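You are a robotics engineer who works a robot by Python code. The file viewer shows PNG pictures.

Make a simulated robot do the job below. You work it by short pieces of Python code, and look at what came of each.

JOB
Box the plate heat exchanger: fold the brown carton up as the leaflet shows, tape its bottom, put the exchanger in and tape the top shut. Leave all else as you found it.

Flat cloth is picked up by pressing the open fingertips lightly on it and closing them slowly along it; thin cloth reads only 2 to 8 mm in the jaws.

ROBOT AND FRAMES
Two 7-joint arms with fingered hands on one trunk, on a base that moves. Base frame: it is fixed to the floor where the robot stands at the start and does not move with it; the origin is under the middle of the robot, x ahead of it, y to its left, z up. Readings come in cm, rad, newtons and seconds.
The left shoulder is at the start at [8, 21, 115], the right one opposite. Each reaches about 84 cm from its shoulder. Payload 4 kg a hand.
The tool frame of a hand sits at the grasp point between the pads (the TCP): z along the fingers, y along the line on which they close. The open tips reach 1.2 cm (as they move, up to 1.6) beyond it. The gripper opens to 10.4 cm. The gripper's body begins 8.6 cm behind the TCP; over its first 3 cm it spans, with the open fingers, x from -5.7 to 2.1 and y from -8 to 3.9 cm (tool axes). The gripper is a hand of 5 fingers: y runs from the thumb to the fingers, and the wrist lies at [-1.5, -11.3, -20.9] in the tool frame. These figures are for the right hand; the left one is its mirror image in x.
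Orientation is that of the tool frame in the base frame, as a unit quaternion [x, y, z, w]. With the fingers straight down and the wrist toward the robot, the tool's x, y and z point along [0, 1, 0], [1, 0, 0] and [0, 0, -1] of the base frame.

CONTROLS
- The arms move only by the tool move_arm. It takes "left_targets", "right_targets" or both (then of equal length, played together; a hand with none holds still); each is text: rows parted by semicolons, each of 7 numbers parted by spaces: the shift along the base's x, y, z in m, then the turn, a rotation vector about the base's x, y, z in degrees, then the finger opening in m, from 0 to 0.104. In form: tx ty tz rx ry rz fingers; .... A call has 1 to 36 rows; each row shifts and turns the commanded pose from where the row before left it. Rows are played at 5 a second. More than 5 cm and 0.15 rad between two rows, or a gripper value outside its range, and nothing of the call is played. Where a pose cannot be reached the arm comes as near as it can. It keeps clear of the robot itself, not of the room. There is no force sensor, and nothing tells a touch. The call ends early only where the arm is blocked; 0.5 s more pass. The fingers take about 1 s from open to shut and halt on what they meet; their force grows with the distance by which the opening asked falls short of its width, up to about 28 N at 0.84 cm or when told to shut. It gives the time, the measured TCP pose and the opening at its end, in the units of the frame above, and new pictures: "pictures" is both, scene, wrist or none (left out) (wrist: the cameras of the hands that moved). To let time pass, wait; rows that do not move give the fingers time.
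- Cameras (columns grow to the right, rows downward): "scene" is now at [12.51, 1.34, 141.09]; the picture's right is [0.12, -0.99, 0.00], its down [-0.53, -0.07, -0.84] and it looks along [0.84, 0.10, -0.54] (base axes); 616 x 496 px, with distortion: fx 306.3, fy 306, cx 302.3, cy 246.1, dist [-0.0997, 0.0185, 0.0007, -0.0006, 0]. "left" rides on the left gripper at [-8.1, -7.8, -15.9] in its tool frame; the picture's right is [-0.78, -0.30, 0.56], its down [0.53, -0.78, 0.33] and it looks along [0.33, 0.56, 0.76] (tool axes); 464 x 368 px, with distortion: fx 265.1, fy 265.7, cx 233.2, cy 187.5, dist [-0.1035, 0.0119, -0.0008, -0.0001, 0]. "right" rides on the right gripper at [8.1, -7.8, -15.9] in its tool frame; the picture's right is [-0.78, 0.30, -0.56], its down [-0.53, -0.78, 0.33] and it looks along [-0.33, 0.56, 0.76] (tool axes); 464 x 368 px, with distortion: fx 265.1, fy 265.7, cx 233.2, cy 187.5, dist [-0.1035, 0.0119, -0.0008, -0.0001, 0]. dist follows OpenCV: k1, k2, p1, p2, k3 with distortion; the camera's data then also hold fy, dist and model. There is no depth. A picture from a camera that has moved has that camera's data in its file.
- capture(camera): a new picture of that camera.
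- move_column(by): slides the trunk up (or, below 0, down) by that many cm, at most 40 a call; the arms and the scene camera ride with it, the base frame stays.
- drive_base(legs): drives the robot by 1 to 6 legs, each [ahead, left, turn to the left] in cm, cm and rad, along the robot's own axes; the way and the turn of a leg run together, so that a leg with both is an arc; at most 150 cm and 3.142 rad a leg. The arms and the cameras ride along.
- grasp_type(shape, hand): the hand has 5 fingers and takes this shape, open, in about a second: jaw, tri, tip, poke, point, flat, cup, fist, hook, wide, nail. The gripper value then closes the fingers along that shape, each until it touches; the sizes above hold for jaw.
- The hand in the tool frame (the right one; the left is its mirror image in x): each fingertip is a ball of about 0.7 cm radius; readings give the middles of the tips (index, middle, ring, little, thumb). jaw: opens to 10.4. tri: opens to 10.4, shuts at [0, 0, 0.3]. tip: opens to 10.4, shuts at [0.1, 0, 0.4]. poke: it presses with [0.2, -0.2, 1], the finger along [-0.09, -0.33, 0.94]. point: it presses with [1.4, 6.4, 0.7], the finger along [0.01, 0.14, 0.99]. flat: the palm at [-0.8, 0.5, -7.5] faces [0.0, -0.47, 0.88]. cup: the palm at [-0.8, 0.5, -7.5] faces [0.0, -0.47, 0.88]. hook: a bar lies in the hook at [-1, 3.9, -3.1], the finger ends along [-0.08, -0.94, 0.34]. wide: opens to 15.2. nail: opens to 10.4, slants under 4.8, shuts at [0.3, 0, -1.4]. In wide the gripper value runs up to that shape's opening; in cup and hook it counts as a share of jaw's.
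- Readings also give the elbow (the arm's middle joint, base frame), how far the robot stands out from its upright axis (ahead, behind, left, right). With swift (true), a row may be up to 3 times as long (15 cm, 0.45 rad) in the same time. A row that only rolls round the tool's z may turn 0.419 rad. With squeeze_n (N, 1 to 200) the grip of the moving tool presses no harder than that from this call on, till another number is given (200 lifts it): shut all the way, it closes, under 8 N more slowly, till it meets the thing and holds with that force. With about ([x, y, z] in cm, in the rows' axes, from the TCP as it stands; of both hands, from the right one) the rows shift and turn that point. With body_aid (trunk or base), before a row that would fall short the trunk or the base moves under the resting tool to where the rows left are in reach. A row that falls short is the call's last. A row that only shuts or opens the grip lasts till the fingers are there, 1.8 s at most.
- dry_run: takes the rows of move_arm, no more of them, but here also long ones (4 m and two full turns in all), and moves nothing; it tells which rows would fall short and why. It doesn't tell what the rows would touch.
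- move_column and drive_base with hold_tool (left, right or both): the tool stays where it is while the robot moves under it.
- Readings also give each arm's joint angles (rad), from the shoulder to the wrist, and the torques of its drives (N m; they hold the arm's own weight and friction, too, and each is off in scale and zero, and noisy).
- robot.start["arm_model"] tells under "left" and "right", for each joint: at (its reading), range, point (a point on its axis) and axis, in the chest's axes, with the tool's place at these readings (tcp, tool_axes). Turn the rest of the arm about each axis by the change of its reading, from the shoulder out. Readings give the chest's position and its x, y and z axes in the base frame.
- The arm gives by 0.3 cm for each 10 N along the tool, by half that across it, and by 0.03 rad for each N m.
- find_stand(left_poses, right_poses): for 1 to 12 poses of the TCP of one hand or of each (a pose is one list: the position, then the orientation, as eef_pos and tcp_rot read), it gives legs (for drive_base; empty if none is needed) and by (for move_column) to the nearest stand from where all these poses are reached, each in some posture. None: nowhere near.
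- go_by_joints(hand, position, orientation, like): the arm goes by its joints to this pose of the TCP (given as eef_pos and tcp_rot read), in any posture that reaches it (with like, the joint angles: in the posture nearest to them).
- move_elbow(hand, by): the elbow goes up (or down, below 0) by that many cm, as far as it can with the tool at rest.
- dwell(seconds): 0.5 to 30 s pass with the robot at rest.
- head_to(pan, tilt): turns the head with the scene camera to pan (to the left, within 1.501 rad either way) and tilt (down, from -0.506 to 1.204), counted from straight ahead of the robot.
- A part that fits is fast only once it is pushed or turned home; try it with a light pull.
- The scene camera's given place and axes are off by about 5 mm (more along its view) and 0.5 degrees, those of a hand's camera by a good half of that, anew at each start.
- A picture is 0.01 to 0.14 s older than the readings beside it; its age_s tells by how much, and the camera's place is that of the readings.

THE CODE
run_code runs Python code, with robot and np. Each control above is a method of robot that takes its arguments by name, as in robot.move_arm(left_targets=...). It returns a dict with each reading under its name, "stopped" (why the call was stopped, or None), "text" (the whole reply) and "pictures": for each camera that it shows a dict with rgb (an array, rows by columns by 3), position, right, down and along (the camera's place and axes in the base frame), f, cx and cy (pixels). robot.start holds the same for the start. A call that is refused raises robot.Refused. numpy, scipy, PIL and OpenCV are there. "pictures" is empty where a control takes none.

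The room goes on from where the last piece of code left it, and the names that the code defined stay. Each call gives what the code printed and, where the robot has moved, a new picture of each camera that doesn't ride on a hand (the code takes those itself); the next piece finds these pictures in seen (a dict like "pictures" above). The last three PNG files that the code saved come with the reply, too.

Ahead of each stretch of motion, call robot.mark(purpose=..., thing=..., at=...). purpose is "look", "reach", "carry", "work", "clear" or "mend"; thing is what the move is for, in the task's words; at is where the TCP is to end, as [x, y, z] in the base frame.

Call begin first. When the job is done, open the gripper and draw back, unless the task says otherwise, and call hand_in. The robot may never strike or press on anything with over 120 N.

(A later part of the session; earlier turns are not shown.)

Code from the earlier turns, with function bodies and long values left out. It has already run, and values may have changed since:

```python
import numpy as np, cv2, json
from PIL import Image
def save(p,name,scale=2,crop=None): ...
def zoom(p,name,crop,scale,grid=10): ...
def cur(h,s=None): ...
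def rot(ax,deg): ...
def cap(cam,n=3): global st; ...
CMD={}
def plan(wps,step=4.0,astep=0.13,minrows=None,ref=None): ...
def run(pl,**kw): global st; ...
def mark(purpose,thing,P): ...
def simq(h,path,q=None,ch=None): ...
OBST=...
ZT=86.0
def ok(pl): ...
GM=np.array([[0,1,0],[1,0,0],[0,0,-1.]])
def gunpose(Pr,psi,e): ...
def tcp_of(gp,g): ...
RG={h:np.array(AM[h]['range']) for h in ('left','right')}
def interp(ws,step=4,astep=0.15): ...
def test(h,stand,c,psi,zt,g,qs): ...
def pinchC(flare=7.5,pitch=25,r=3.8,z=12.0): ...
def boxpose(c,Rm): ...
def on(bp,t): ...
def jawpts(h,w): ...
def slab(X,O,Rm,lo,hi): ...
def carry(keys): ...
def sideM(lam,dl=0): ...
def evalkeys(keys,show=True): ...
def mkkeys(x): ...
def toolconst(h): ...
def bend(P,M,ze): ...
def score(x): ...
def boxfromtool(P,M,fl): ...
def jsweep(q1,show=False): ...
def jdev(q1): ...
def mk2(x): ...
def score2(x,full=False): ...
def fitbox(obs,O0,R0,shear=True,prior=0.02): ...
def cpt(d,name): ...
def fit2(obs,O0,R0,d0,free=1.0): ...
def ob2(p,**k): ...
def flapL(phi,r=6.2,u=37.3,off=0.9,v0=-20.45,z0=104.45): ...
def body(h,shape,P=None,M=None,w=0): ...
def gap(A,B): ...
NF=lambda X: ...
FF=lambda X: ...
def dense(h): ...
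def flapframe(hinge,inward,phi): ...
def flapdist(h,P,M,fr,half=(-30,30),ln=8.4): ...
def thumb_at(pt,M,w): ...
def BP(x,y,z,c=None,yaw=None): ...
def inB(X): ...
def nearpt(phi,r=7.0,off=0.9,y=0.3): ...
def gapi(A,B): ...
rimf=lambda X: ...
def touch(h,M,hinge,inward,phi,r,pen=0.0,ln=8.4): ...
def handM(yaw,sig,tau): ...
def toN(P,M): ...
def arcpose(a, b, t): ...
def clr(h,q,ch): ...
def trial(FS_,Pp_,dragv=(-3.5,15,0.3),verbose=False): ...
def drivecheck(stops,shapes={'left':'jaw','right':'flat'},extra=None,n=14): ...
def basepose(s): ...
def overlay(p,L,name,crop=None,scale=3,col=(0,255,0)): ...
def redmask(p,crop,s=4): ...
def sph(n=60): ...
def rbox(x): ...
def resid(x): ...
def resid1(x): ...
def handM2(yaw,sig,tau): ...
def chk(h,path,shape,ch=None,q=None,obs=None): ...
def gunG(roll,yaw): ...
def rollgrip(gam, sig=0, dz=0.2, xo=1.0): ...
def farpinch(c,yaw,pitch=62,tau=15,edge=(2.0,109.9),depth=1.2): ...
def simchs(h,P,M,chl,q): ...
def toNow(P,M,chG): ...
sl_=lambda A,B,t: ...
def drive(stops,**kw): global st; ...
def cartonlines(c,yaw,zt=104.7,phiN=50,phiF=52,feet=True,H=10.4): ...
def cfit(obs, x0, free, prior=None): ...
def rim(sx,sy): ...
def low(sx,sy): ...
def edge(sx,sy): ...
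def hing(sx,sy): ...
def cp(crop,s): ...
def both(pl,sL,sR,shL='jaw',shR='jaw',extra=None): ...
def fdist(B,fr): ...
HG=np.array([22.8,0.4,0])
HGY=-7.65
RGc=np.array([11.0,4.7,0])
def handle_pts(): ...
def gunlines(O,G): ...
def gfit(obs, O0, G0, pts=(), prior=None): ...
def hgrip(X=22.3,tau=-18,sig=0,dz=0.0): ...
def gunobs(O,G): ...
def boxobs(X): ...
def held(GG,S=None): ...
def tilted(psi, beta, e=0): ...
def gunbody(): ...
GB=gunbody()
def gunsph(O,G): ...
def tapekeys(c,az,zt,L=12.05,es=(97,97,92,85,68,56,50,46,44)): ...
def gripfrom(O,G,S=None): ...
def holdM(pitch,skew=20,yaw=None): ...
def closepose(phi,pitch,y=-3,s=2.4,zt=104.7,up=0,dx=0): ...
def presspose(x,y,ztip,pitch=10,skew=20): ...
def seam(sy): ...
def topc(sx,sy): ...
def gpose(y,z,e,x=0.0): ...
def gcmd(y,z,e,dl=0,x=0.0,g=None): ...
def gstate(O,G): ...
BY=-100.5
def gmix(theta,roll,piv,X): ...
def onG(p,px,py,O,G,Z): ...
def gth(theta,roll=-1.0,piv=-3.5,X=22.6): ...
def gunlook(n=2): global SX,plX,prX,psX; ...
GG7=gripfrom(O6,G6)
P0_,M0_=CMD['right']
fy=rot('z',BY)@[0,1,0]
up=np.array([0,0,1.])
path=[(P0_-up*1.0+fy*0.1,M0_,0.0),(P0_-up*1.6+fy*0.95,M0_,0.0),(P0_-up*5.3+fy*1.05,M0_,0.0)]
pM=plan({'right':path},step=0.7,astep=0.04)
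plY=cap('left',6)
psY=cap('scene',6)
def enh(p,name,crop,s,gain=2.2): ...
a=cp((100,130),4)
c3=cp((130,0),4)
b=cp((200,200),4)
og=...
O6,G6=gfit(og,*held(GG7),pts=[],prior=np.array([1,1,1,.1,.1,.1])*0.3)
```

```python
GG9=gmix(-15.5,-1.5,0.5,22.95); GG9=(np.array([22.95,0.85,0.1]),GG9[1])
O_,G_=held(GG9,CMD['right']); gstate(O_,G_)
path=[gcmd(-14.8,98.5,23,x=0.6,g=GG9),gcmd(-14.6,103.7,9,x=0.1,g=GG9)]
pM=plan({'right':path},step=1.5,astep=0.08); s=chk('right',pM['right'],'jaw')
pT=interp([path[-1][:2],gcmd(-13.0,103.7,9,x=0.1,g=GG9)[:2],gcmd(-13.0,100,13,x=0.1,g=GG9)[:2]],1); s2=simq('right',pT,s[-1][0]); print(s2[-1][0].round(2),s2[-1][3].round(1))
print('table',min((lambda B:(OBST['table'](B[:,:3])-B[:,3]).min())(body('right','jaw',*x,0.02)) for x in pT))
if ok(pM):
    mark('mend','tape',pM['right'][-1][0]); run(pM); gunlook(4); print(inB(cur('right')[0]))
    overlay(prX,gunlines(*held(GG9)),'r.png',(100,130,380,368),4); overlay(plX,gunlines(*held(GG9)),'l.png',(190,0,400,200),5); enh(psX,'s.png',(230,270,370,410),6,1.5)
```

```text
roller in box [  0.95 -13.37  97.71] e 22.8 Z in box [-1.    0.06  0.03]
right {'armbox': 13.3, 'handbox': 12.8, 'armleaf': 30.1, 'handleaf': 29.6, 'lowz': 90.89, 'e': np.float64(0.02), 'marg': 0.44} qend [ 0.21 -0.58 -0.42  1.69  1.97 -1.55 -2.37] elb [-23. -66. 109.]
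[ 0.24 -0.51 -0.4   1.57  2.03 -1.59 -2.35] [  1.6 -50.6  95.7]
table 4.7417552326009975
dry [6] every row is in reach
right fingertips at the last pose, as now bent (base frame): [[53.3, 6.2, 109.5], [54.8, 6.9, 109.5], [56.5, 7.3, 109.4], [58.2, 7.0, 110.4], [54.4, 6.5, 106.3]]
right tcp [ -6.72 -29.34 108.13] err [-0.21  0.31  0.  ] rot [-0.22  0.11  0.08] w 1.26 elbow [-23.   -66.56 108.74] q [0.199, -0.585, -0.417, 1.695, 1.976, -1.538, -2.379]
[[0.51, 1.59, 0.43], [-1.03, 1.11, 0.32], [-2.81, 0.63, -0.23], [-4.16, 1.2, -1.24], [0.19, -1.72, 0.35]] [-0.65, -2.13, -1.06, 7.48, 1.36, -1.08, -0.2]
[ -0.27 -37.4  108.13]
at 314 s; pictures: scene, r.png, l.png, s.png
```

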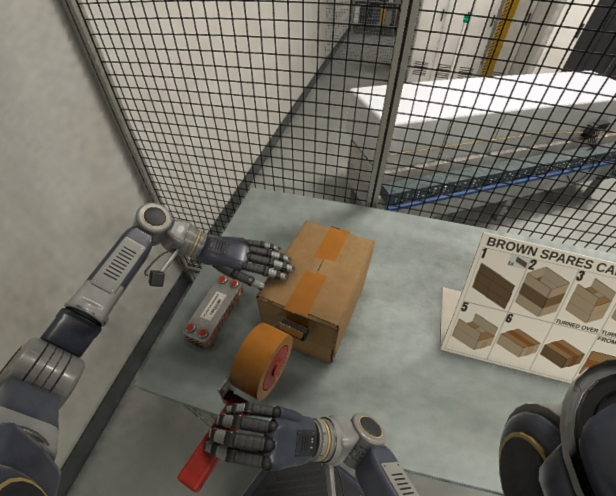

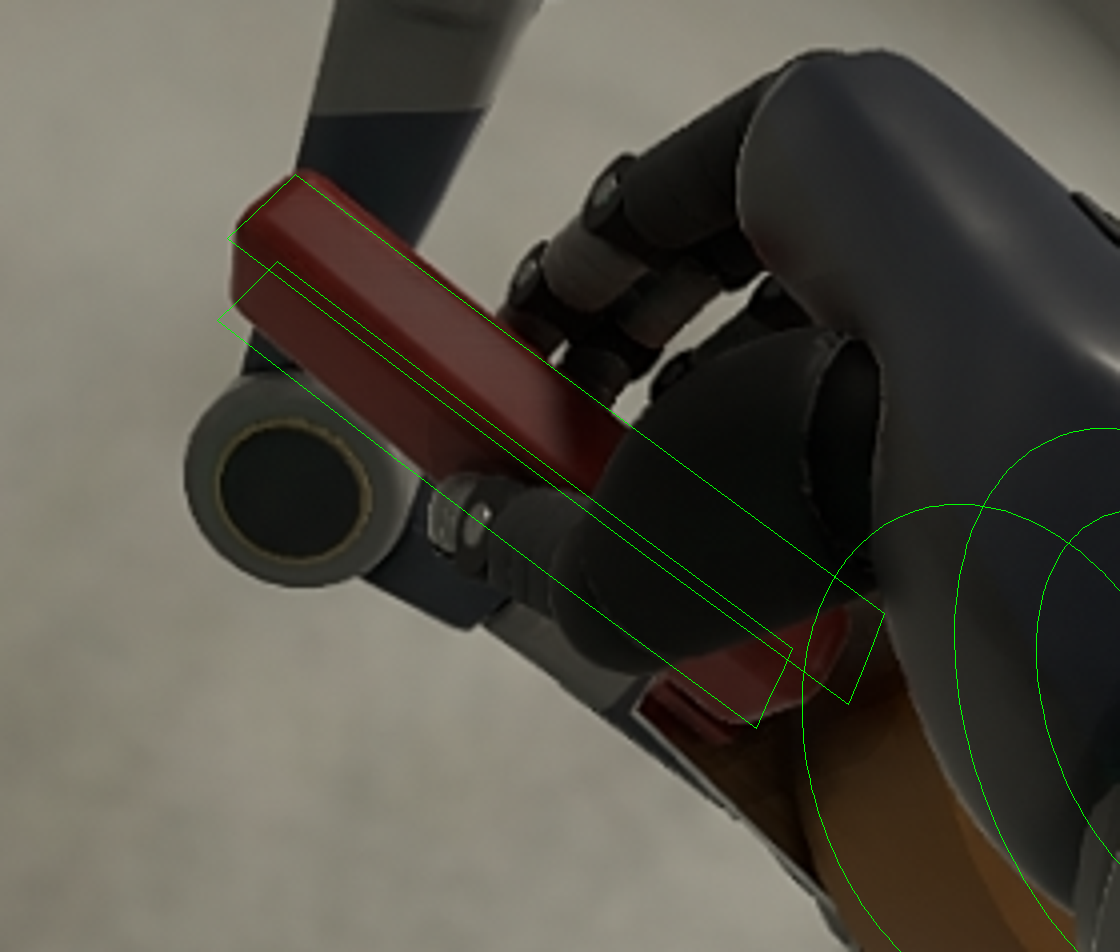

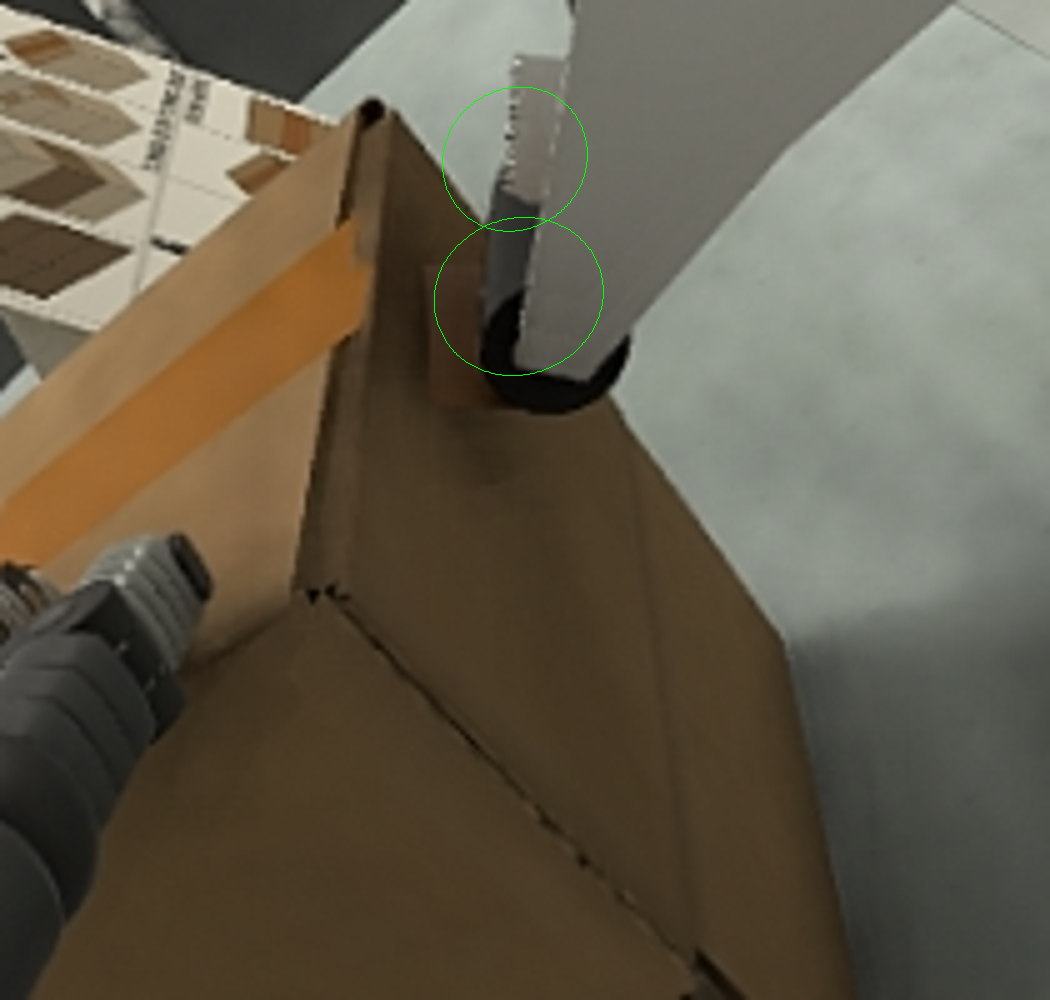

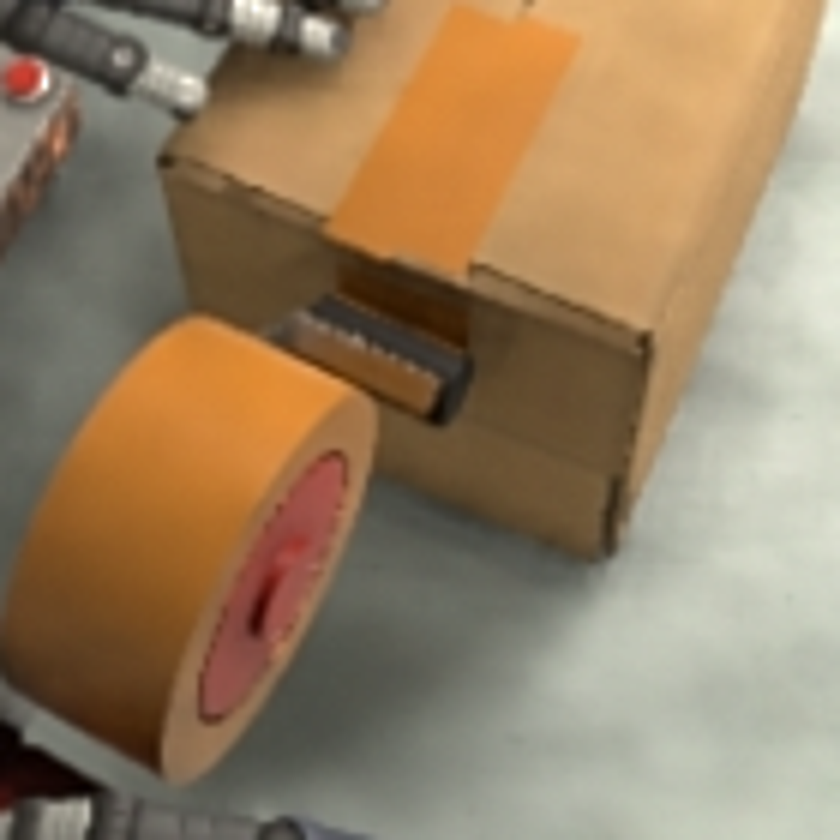

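```python
GG9=(np.array([22.95,0.85,0.1]),gmix(-18.2,-1.5,0.5,22.95)[1]); gstate(*held(GG9))
path=[gcmd(-13.7,103.9,9,x=0.1,g=GG9),gcmd(-12.7,103.9,9,x=0.1,g=GG9),gcmd(-12.65,102.4,9,x=0.1,g=GG9)]
pM=plan({'right':path},step=0.6,astep=0.05)
if ok(pM):
    mark('work','tape',pM['right'][-1][0]); run(pM); gunlook(4); print(inB(cur('right')[0]))
    overlay(prX,gunlines(*held(GG9)),'r.png',(100,130,380,368),4); overlay(plX,gunlines(*held(GG9)),'l.png',(190,0,400,200),5); enh(psX,'s.png',(230,270,370,410),6,1.5)
```

```text
roller in box [ -0.19 -15.1  102.62] e 11.8 Z in box [-1. -0. -0.]
dry [7] every row is in reach
right fingertips at the last pose, as now bent (base frame): [[55.1, 6.5, 108.2], [56.7, 7.2, 108.2], [58.5, 7.6, 108.2], [60.0, 7.3, 109.3], [56.4, 6.9, 105.0]]
right tcp [ -4.99 -29.83 106.81] err [-0.4   0.18 -0.02] rot [-0.09  0.35 -0.01] w 1.25 elbow [-21.74 -66.11 107.59] q [0.206, -0.518, -0.379, 1.653, 1.974, -1.574, -2.375]
[[0.0, 1.63, 0.33], [-1.03, 1.11, 0.32], [-2.74, 0.51, -0.09], [-4.16, 1.2, -1.24], [0.26, -1.74, 0.24]] [-0.22, -1.08, -0.88, 7.85, 1.33, -0.84, -0.25]
[ -0.1  -35.61 106.81]
at 316 s; pictures: scene, r.png, l.png, s.png
```

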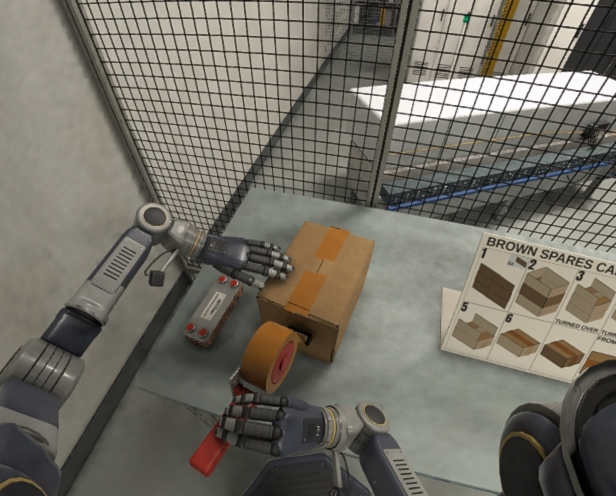

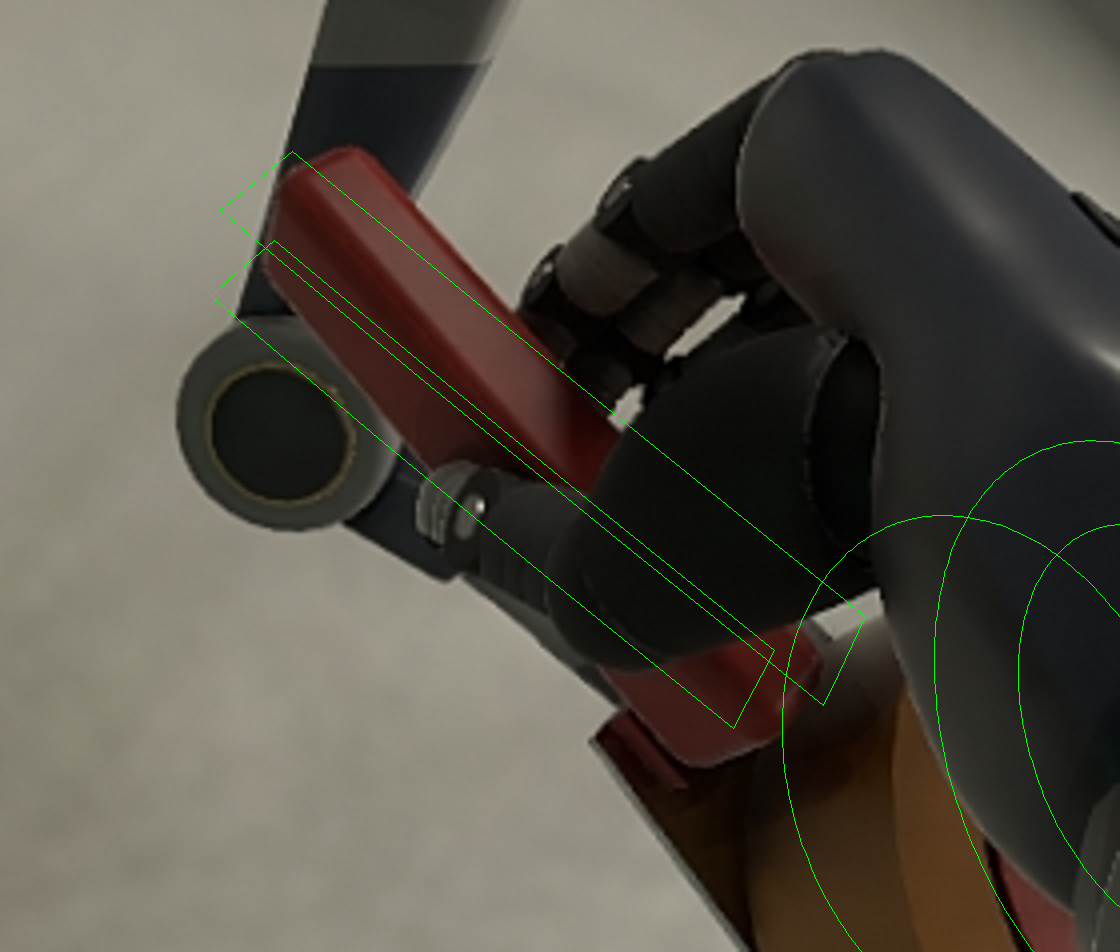

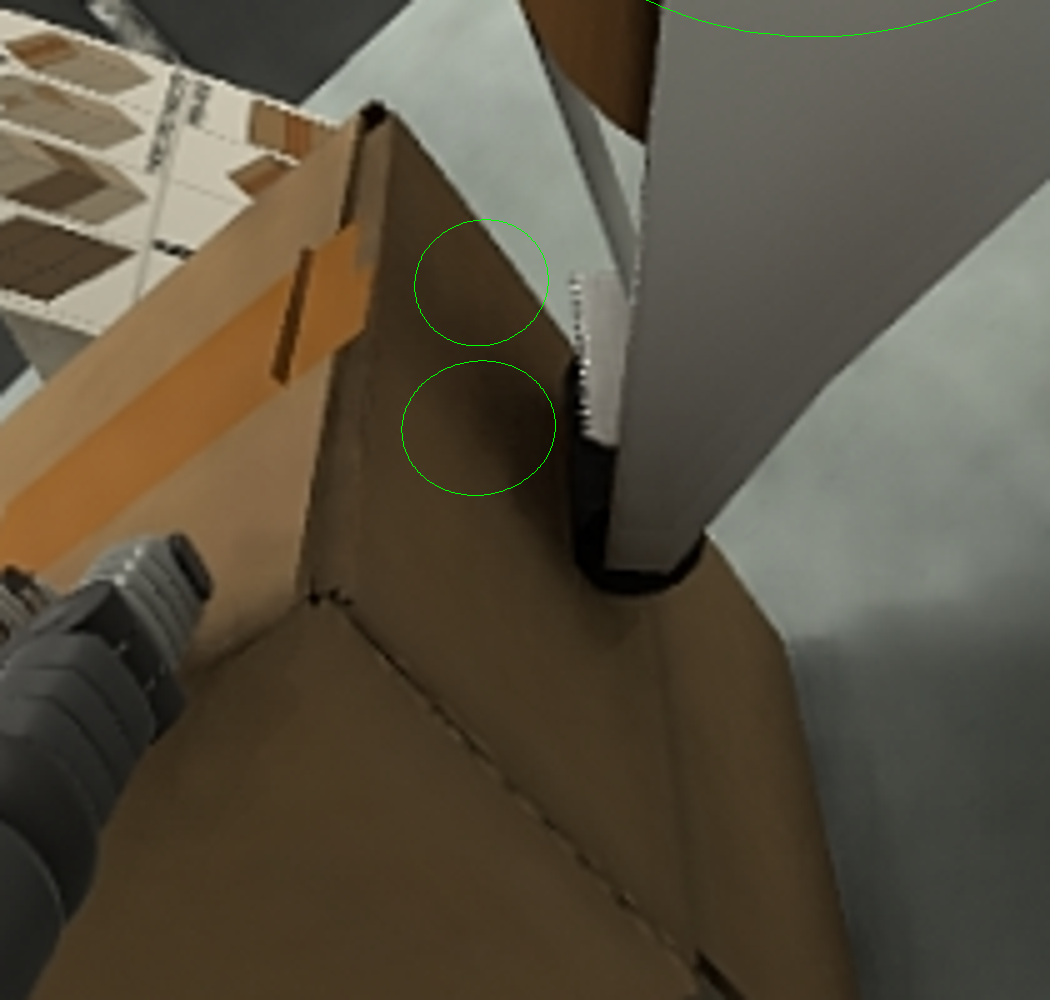

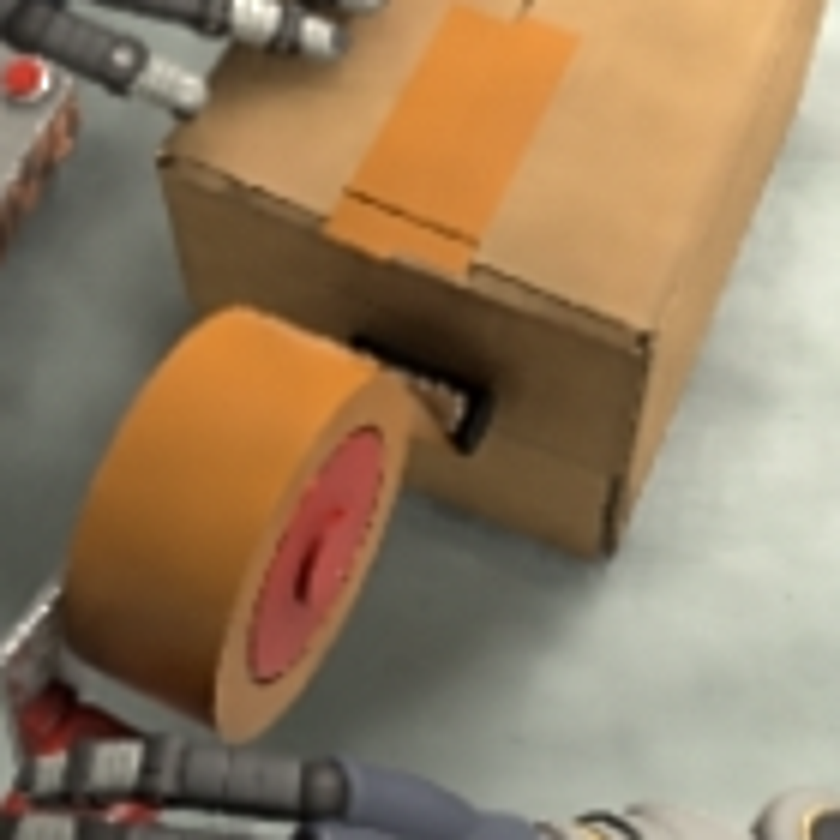

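```python
a=cp((100,130),4); c3=cp((190,0),5); b=cp((230,270),6)
og=[(prX,'handle',[a(*x) for x in ((355,147),(430,215),(520,312),(618,430),(310,157),(266,260),(350,368),(425,463),(630,710),(695,766))]),
    (prX,'roll',[a(*x) for x in ((750,830),(752,900))]),
    (plX,'rend',[c3(*x) for x in ((573,550),(590,580),(640,595),(685,578),(706,535))]),
    (psX,'roll',[b(*x) for x in ((65,620),(120,430),(235,307),(390,375),(410,440),(350,620),(245,742))])]
O6,G6=gfit(og,*held(gmix(-27,0,2,23)),pts=[],prior=np.array([1,1,1,.1,.1,.1])*0.3)
gstate(O6,G6); GG8=gripfrom(O6,G6)
def upright(N,az,e): return gunpose(N,az+180,e)
def gm(th,X=23): return gmix(th,-1,1,X)
NP=np.array([15.3,-75,88.8]); GP=rot('z',160-90)@GM
G3_=upright((0,0,0),168,78)[1]
keysP=[(upright((14.3,-35.5,99.5),169,24),gm(-27)),(upright((12.5,-50,99),169,38),gm(-26)),(upright((13.5,-66,93),168,72),gm(-22))]
ws=[(*tcp_of(g,k),0.0) for g,k in keysP]
pM=plan({'right':ws},step=3,astep=0.1)
OB3={'box':lambda X:slab(X,BP(0,0,0),rot('z',BY),[-8.7,-12.2,86],[8.7,12.2,105]),'leaf':OBST['leaflet'],'table':OBST['table']}
s=chk('right',pM['right'],'jaw',obs=OB3); print(np.array([x[0] for x in s])[::3].round(2))
print('gun-box',[round((OB3['box'](B[:,:3])-B[:,3]).min(),1) for B in [gunsph(*held(gm(-26),p[:2])) for p in pM['right']]])
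lay=[tcp_of((np.array([13.5,-66,88.3])*(1-t)+NP*t+[0,0,1.0*np.sin(np.pi*t)],sl_(upright((0,0,0),168,72)[1],GP,t)),gm(-22+17*min(1,2*t))) for t in np.linspace(0,1,7)]
s2=chk('right',interp([ws[-1][:2]]+lay,3),'jaw',q=s[-1][0],obs=OB3); 
for x in s2[::3]: print(x[0].round(2),x[2].round(0),x[3].round(0))
```

```text
O [ 16.17 -34.65  98.36] X [-0.92  0.2   0.33] Y [ 0.34 -0.01  0.94] rms 1.07 max 2.7
roller in box [  0.78 -13.92  98.36] e 19.4 Z in box [-1.    0.01 -0.06]
grip [23.28  0.77  0.15] rot vs nominal [ -4.6   1.5 -28.3]
right {'armbox': 13.0, 'handbox': 12.4, 'armleaf': 23.9, 'handleaf': 23.4, 'armtable': 8.1, 'handtable': 7.7, 'lowz': 93.69, 'e': np.float64(0.01), 'marg': 0.0} qend [-0.19 -0.78  0.84  1.62  2.85 -1.77 -1.04] elb [-25. -73. 112.]
[[ 0.2  -0.57 -0.37  1.7   1.99 -1.57 -2.34]
 [ 0.17 -0.72 -0.21  1.83  2.08 -1.66 -2.18]
 [ 0.12 -0.84  0.1   1.89  2.28 -1.86 -1.97]
 [ 0.04 -0.89  0.35  1.84  2.53 -1.94 -1.71]
 [-0.09 -0.88  0.58  1.74  2.76 -1.88 -1.41]
 [-0.19 -0.78  0.84  1.62  2.85 -1.77 -1.04]]
gun-box [np.float64(0.8), np.float64(1.5), np.float64(1.6), np.float64(1.5), np.float64(1.4), np.float64(1.4), np.float64(3.1), np.float64(5.3), np.float64(7.5), np.float64(9.6), np.float64(11.6), np.float64(13.5), np.float64(15.3), np.float64(17.1), np.float64(18.8), np.float64(20.4)]
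right {'armbox': 34.5, 'handbox': 16.7, 'armleaf': 21.7, 'handleaf': 21.2, 'armtable': 5.7, 'handtable': 2.5, 'lowz': 87.36, 'e': np.float64(0.0), 'marg': 0.04} qend [-0.33 -1.09  0.71  1.95  1.41 -1.41 -1.6 ] elb [-27. -79. 120.]
[-0.21 -0.75  0.83  1.54  2.83 -1.81 -1.08] [-24. -73. 112.] [  1. -83.  99.]
[-0.27 -0.8   0.85  1.58  2.61 -1.82 -1.16] [-24. -75. 113.] [  2. -84. 100.]
[-0.29 -0.93  0.86  1.74  2.31 -1.75 -1.24] [-26. -77. 116.] [  1. -83. 105.]
[-0.31 -1.    0.84  1.84  2.04 -1.67 -1.36] [-26. -78. 118.] [  1. -83. 107.]
[-0.33 -1.05  0.81  1.9   1.78 -1.59 -1.48] [-27. -79. 119.] [  1. -81. 108.]
[-0.34 -1.08  0.74  1.94  1.51 -1.46 -1.58] [-27. -79. 120.] [  1. -80. 108.]
at 316 s; pictures: none, as the robot has not moved
```

```python
import inspect
gunlook()
save(psX,'s.png') if False else None
import PIL.Image as I
def sv(p,name,s=2):
    a=p['rgb']; I.fromarray(np.asarray(a).astype(np.uint8)).resize((a.shape[1]*s,a.shape[0]*s),I.LANCZOS).save(name)
sv(psX,'s.png',2); sv(prX,'r.png',2); sv(plX,'l.png',2)
print(GG8, HGY, HG, RGc)
```

```text
[[0.0, 1.63, 0.33], [-1.03, 1.11, 0.32], [-2.74, 0.51, -0.09], [-4.16, 1.2, -1.24], [0.26, -1.74, 0.24]] [-0.22, -1.08, -0.88, 7.85, 1.33, -0.84, -0.25]
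(array([23.28,  0.77,  0.15]), array([[ 0.76,  0.59,  0.29],
       [-0.58,  0.81, -0.11],
       [-0.3 , -0.08,  0.95]])) -7.65 [22.8  0.4  0. ] [11.   4.7  0. ]
at 316 s; pictures: s.png, r.png, l.png
```

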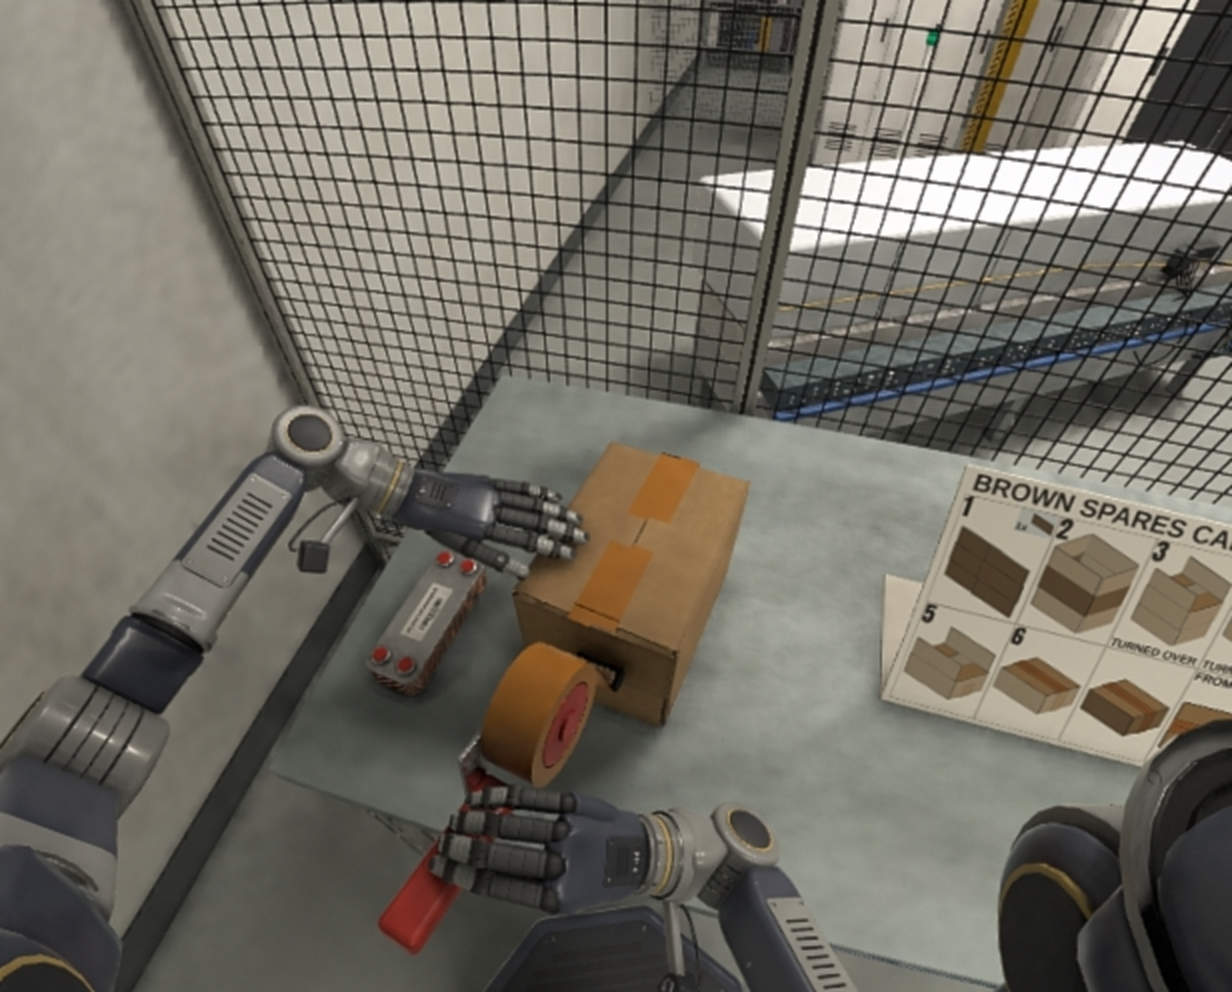

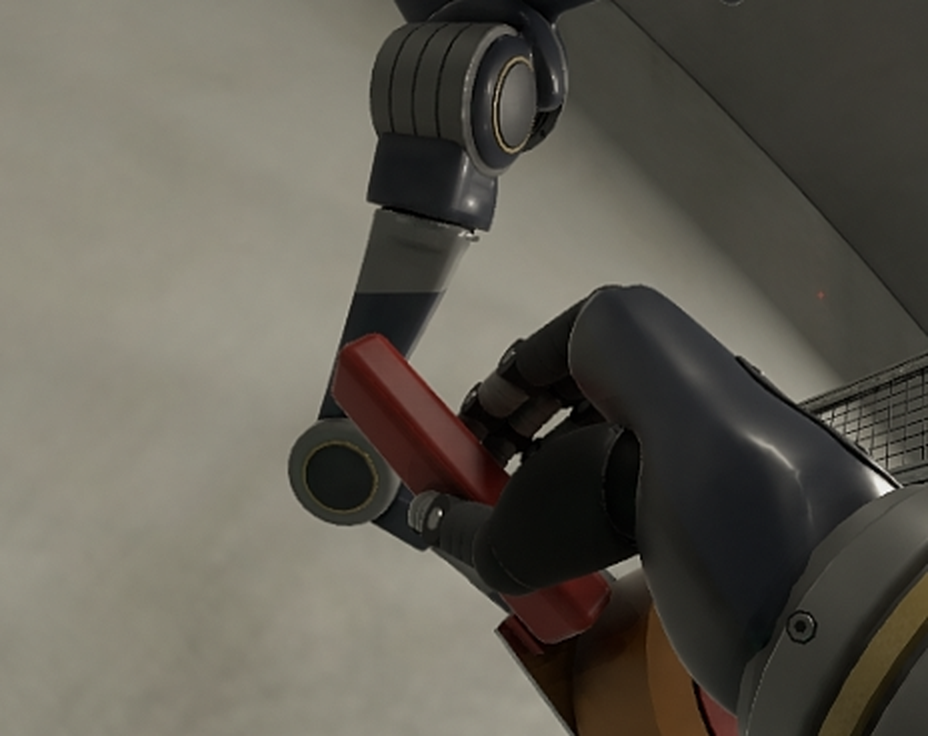

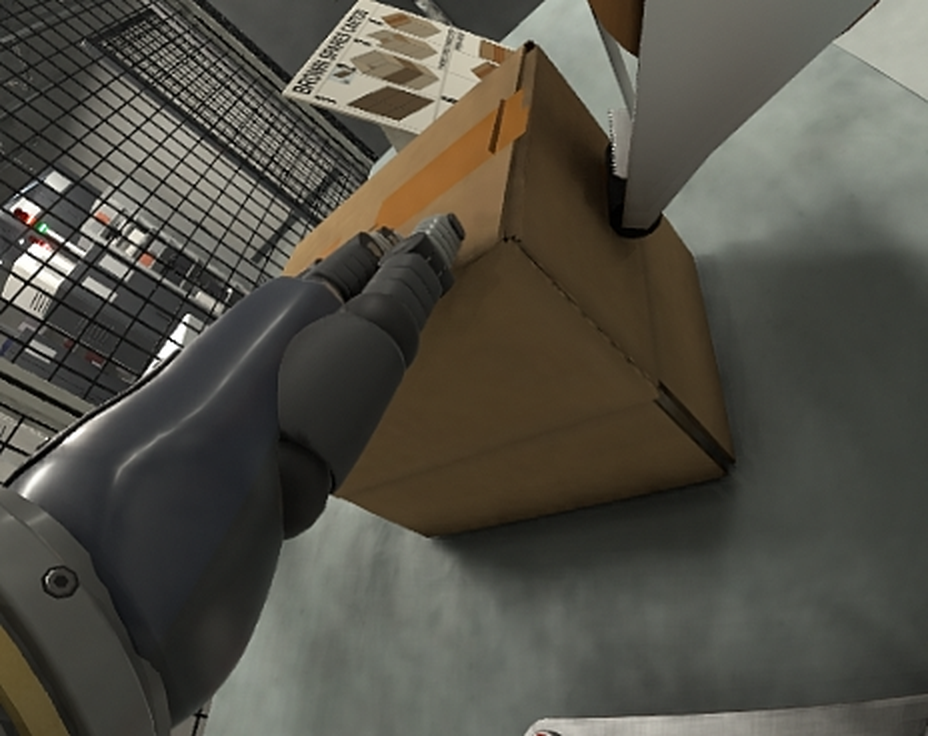

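```python
zoom(plX,'l.png',(220,0,380,150),6,20)
zoom(psX,'s.png',(230,210,390,400),5,20)
print(GB.round(1).tolist()); print(RG['right'].round(2).tolist())
print(list(OBST))
```

```text
[[14.0, 4.7, 0.0, 2.8], [13.1, 6.8, 0.0, 2.8], [11.0, 7.7, 0.0, 2.8], [8.9, 6.8, 0.0, 2.8], [8.0, 4.7, 0.0, 2.8], [8.9, 2.6, 0.0, 2.8], [11.0, 1.7, 0.0, 2.8], [13.1, 2.6, 0.0, 2.8], [0.0, 0.5, -1.4, 1.5], [0.0, 0.5, 1.4, 1.5], [2.5, 0.5, -1.4, 1.5], [2.5, 0.5, 1.4, 1.5], [5.0, 0.5, -1.4, 1.5], [5.0, 0.5, 1.4, 1.5], [17.8, 1.1, 0.0, 1.8], [20.3, 0.7, 0.0, 1.8], [22.8, 0.4, 0.0, 1.8], [25.3, 0.1, 0.0, 1.8], [27.8, -0.3, 0.0, 1.8]]
[[-1.87, 1.87], [-1.15, 2.16], [-2.57, 2.57], [0.03, 2.57], [-2.86, 2.86], [-2.01, 2.01], [-3.0, 3.0]]
['leaflet', 'exch', 'table']
at 316 s; pictures: l.png, s.png
```

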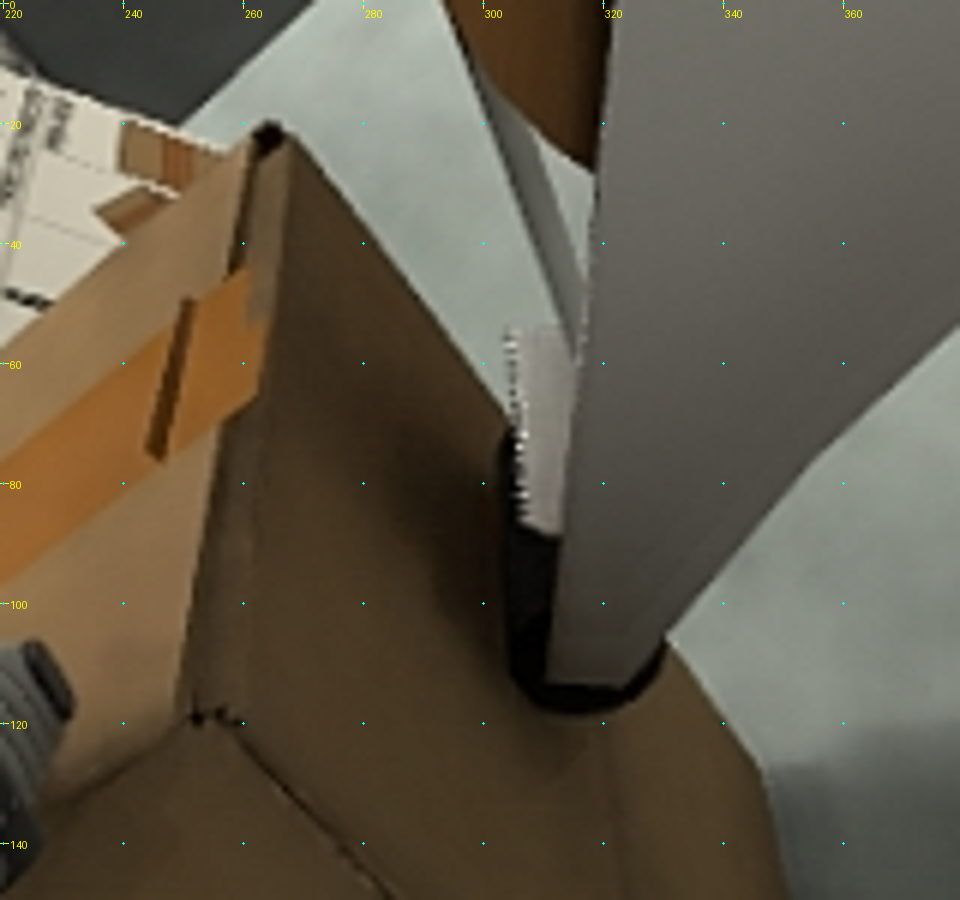

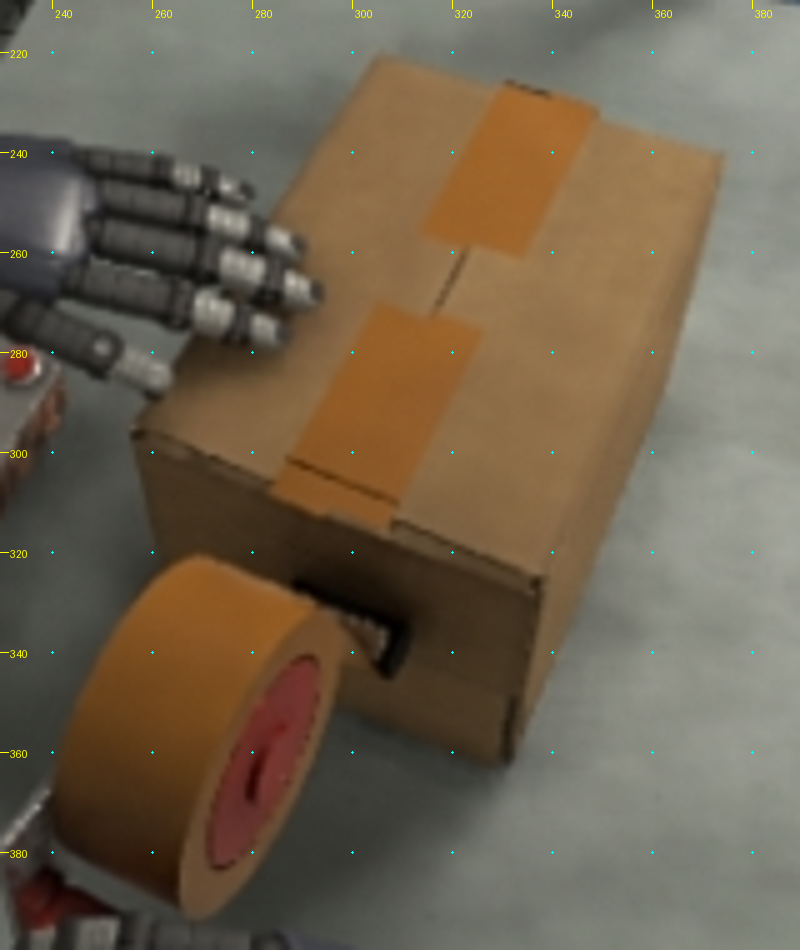

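```python
print(len(ws)); 
for w in ws: 
    try:
        O,G=held(GG8,w[:2]); print(np.round(w[0],1),'nose',O.round(1),'X',G[:,0].round(2),'Z',G[:,2].round(2))
    except Exception as e: print(w)
print(type(lay)); 
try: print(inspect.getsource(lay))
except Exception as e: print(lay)
print(NP,GP)
import sys
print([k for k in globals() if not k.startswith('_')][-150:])
```

```text
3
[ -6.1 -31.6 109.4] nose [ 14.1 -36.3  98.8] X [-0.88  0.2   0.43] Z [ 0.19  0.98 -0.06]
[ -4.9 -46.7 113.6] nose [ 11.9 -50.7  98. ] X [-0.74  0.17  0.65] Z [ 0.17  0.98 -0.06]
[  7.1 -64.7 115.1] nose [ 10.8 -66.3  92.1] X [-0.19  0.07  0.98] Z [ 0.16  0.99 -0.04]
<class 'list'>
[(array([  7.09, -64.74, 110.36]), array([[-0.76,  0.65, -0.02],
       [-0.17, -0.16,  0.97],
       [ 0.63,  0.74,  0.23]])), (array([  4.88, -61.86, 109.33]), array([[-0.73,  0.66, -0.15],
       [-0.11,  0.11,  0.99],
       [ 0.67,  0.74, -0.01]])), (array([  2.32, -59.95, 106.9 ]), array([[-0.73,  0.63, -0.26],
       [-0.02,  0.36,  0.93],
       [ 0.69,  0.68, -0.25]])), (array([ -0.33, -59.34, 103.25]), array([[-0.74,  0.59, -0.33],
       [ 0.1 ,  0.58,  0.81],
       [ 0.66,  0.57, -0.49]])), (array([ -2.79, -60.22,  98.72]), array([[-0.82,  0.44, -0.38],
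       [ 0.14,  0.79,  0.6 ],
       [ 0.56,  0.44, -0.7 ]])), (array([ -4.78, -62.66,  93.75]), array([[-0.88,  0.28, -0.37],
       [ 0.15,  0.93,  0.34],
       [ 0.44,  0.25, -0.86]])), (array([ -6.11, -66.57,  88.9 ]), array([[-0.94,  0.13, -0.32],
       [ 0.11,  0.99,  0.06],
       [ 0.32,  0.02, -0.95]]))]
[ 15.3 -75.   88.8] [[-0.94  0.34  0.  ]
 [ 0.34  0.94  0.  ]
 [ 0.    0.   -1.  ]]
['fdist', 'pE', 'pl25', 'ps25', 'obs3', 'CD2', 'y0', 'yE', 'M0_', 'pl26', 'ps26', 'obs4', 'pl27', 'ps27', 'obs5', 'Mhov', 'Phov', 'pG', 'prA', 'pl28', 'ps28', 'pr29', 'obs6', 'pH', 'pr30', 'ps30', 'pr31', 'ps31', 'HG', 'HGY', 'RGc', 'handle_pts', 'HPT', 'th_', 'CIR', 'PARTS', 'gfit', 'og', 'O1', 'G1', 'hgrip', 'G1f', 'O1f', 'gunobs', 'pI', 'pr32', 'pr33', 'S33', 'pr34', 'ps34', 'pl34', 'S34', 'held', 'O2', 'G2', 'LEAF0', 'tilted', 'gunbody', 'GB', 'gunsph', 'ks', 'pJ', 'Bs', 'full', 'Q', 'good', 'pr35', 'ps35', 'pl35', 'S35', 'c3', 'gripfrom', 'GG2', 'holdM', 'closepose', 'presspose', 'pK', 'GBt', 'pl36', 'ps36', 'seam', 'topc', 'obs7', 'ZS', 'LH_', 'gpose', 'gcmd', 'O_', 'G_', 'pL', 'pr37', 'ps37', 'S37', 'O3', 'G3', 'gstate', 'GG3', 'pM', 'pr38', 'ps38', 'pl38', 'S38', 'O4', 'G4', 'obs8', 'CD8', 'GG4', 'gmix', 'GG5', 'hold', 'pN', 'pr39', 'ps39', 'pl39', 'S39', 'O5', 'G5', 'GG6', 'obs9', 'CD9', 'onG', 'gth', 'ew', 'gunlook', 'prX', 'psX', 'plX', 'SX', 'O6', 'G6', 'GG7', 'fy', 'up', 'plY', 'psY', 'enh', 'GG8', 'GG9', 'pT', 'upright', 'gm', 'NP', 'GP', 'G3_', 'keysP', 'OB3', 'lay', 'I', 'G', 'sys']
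at 316 s; pictures: none, as the robot has not moved
```

```python
def onT(N,G,dz=0.0):
    s=-G[2,2]; s=max(0,min(1,s)); return np.array([N[0],N[1],ZT+2.8*s+1.3*np.sqrt(1-s*s)+dz])
def laykeys(NP,azF,e0,az0,n=6,g=None,dz=0.3,shift=(0,0)):
    g=g or GG8; G0=upright(np.zeros(3),az0,e0)[1]; G1=rot('z',azF-90)@GM; out=[]
    for t in np.linspace(0,1,n+1):
        G=sl_(G0,G1,t); O=onT(np.array(NP[:2])+np.array(shift)*(1-t),G,dz*(1-t)); out.append((O,G))
    return out
print(upright(np.zeros(3),170,45)[1].round(2))
for e0 in (40,50):
  for az0 in (165,150):
    for NPx,azF in (((15.3,-75),160),((15.0,-80),155)):
        ks=laykeys(NPx,azF,e0,az0,shift=(-2,5))
        O0,G0=held(GG8)
        k0=[(O0+np.array([-2.5,0.4,0.6]),upright(np.zeros(3),168,24)[1]),(np.array([12,-50,97.]),upright(np.zeros(3),166,35)[1]),(ks[0][0]+[0,2,3.0],ks[0][1])]
        ws=[tcp_of(k,GG8) for k in k0+ks]
        pM=plan({'right':[(w[0],w[1],0.0) for w in ws]},step=3.5,astep=0.12)
        print(e0,az0,NPx,azF,len(pM['right'])); s=chk('right',pM['right'],'jaw',obs=OB3)
        print('   qmin',np.min([x[0] for x in s],0).round(2),'qmax',np.max([x[0] for x in s],0).round(2))
```

```text
[[-0.7   0.7   0.17]
 [ 0.12 -0.12  0.98]
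 [ 0.71  0.71  0.  ]]
40 165 (15.3, -75) 160 32
right {'armbox': 13.9, 'handbox': 13.4, 'armleaf': 21.8, 'handleaf': 21.3, 'armtable': 3.6, 'handtable': -0.9, 'lowz': 84.76, 'e': np.float64(4.74), 'marg': 0.0} qend [-0.72 -1.15  0.65  1.93  1.49 -1.35 -1.71] elb [-19. -87. 122.]
   qmin [-0.93 -1.15 -0.44  1.3   1.49 -2.01 -2.59] qmax [ 0.21 -0.59  0.72  1.93  2.86 -1.35 -1.71]
40 165 (15.0, -80) 155 33
right {'armbox': 13.9, 'handbox': 13.4, 'armleaf': 21.9, 'handleaf': 21.1, 'armtable': 4.7, 'handtable': -0.8, 'lowz': 84.76, 'e': np.float64(7.62), 'marg': 0.0} qend [-0.64 -1.15  0.75  1.85  1.53 -1.43 -1.79] elb [-21. -86. 122.]
   qmin [-0.92 -1.15 -0.44  1.26  1.53 -2.01 -2.57] qmax [ 0.21 -0.59  0.82  1.85  2.86 -1.43 -1.79]
40 150 (15.3, -75) 160 31
right {'armbox': 13.9, 'handbox': 13.4, 'armleaf': 24.4, 'handleaf': 23.9, 'armtable': 2.5, 'handtable': 1.2, 'lowz': 84.76, 'e': np.float64(1.91), 'marg': 0.0} qend [-0.72 -1.15  0.65  1.93  1.49 -1.35 -1.71] elb [-19. -87. 122.]
   qmin [-0.72 -1.15 -0.44  1.3   1.49 -2.01 -2.55] qmax [ 0.21 -0.59  0.68  1.93  2.86 -1.35 -1.71]
40 150 (15.0, -80) 155 32
right {'armbox': 13.9, 'handbox': 13.4, 'armleaf': 24.3, 'handleaf': 23.8, 'armtable': 4.2, 'handtable': 1.4, 'lowz': 84.76, 'e': np.float64(4.51), 'marg': 0.0} qend [-0.64 -1.15  0.75  1.85  1.53 -1.43 -1.79] elb [-21. -86. 122.]
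   qmin [-0.74 -1.15 -0.44  1.26  1.53 -2.01 -2.56] qmax [ 0.21 -0.59  0.78  1.85  2.86 -1.43 -1.79]
50 165 (15.3, -75) 160 32
right {'armbox': 13.9, 'handbox': 13.4, 'armleaf': 21.7, 'handleaf': 21.1, 'armtable': 5.1, 'handtable': 0.6, 'lowz': 86.54, 'e': np.float64(4.37), 'marg': 0.0} qend [-0.72 -1.15  0.65  1.93  1.49 -1.35 -1.71] elb [-19. -87. 122.]
   qmin [-0.78 -1.15 -0.44  1.36  1.49 -2.01 -2.41] qmax [ 0.21 -0.59  0.73  1.93  2.86 -1.35 -1.71]
50 165 (15.0, -80) 155 33
right {'armbox': 13.9, 'handbox': 13.4, 'armleaf': 21.9, 'handleaf': 20.9, 'armtable': 6.7, 'handtable': 0.7, 'lowz': 86.54, 'e': np.float64(7.13), 'marg': 0.0} qend [-0.63 -1.15  0.75  1.85  1.53 -1.43 -1.79] elb [-21. -86. 122.]
   qmin [-0.82 -1.15 -0.44  1.32  1.53 -2.01 -2.41] qmax [ 0.21 -0.59  0.83  1.85  2.86 -1.43 -1.77]
50 150 (15.3, -75) 160 31
right {'armbox': 13.9, 'handbox': 13.4, 'armleaf': 24.4, 'handleaf': 23.9, 'armtable': 3.3, 'handtable': 2.1, 'lowz': 86.54, 'e': np.float64(1.39), 'marg': 0.0} qend [-0.72 -1.15  0.65  1.93  1.49 -1.35 -1.71] elb [-19. -87. 122.]
   qmin [-0.72 -1.15 -0.44  1.35  1.49 -2.01 -2.41] qmax [ 0.21 -0.59  0.69  1.93  2.86 -1.35 -1.71]
50 150 (15.0, -80) 155 33
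right {'armbox': 13.9, 'handbox': 13.4, 'armleaf': 24.3, 'handleaf': 23.8, 'armtable': 5.3, 'handtable': 2.3, 'lowz': 86.54, 'e': np.float64(3.77), 'marg': 0.0} qend [-0.63 -1.15  0.75  1.85  1.53 -1.43 -1.79] elb [-21. -86. 122.]
   qmin [-0.64 -1.15 -0.44  1.32  1.53 -2.01 -2.41] qmax [ 0.21 -0.59  0.79  1.85  2.86 -1.43 -1.79]
at 316 s; pictures: none, as the robot has not moved
```

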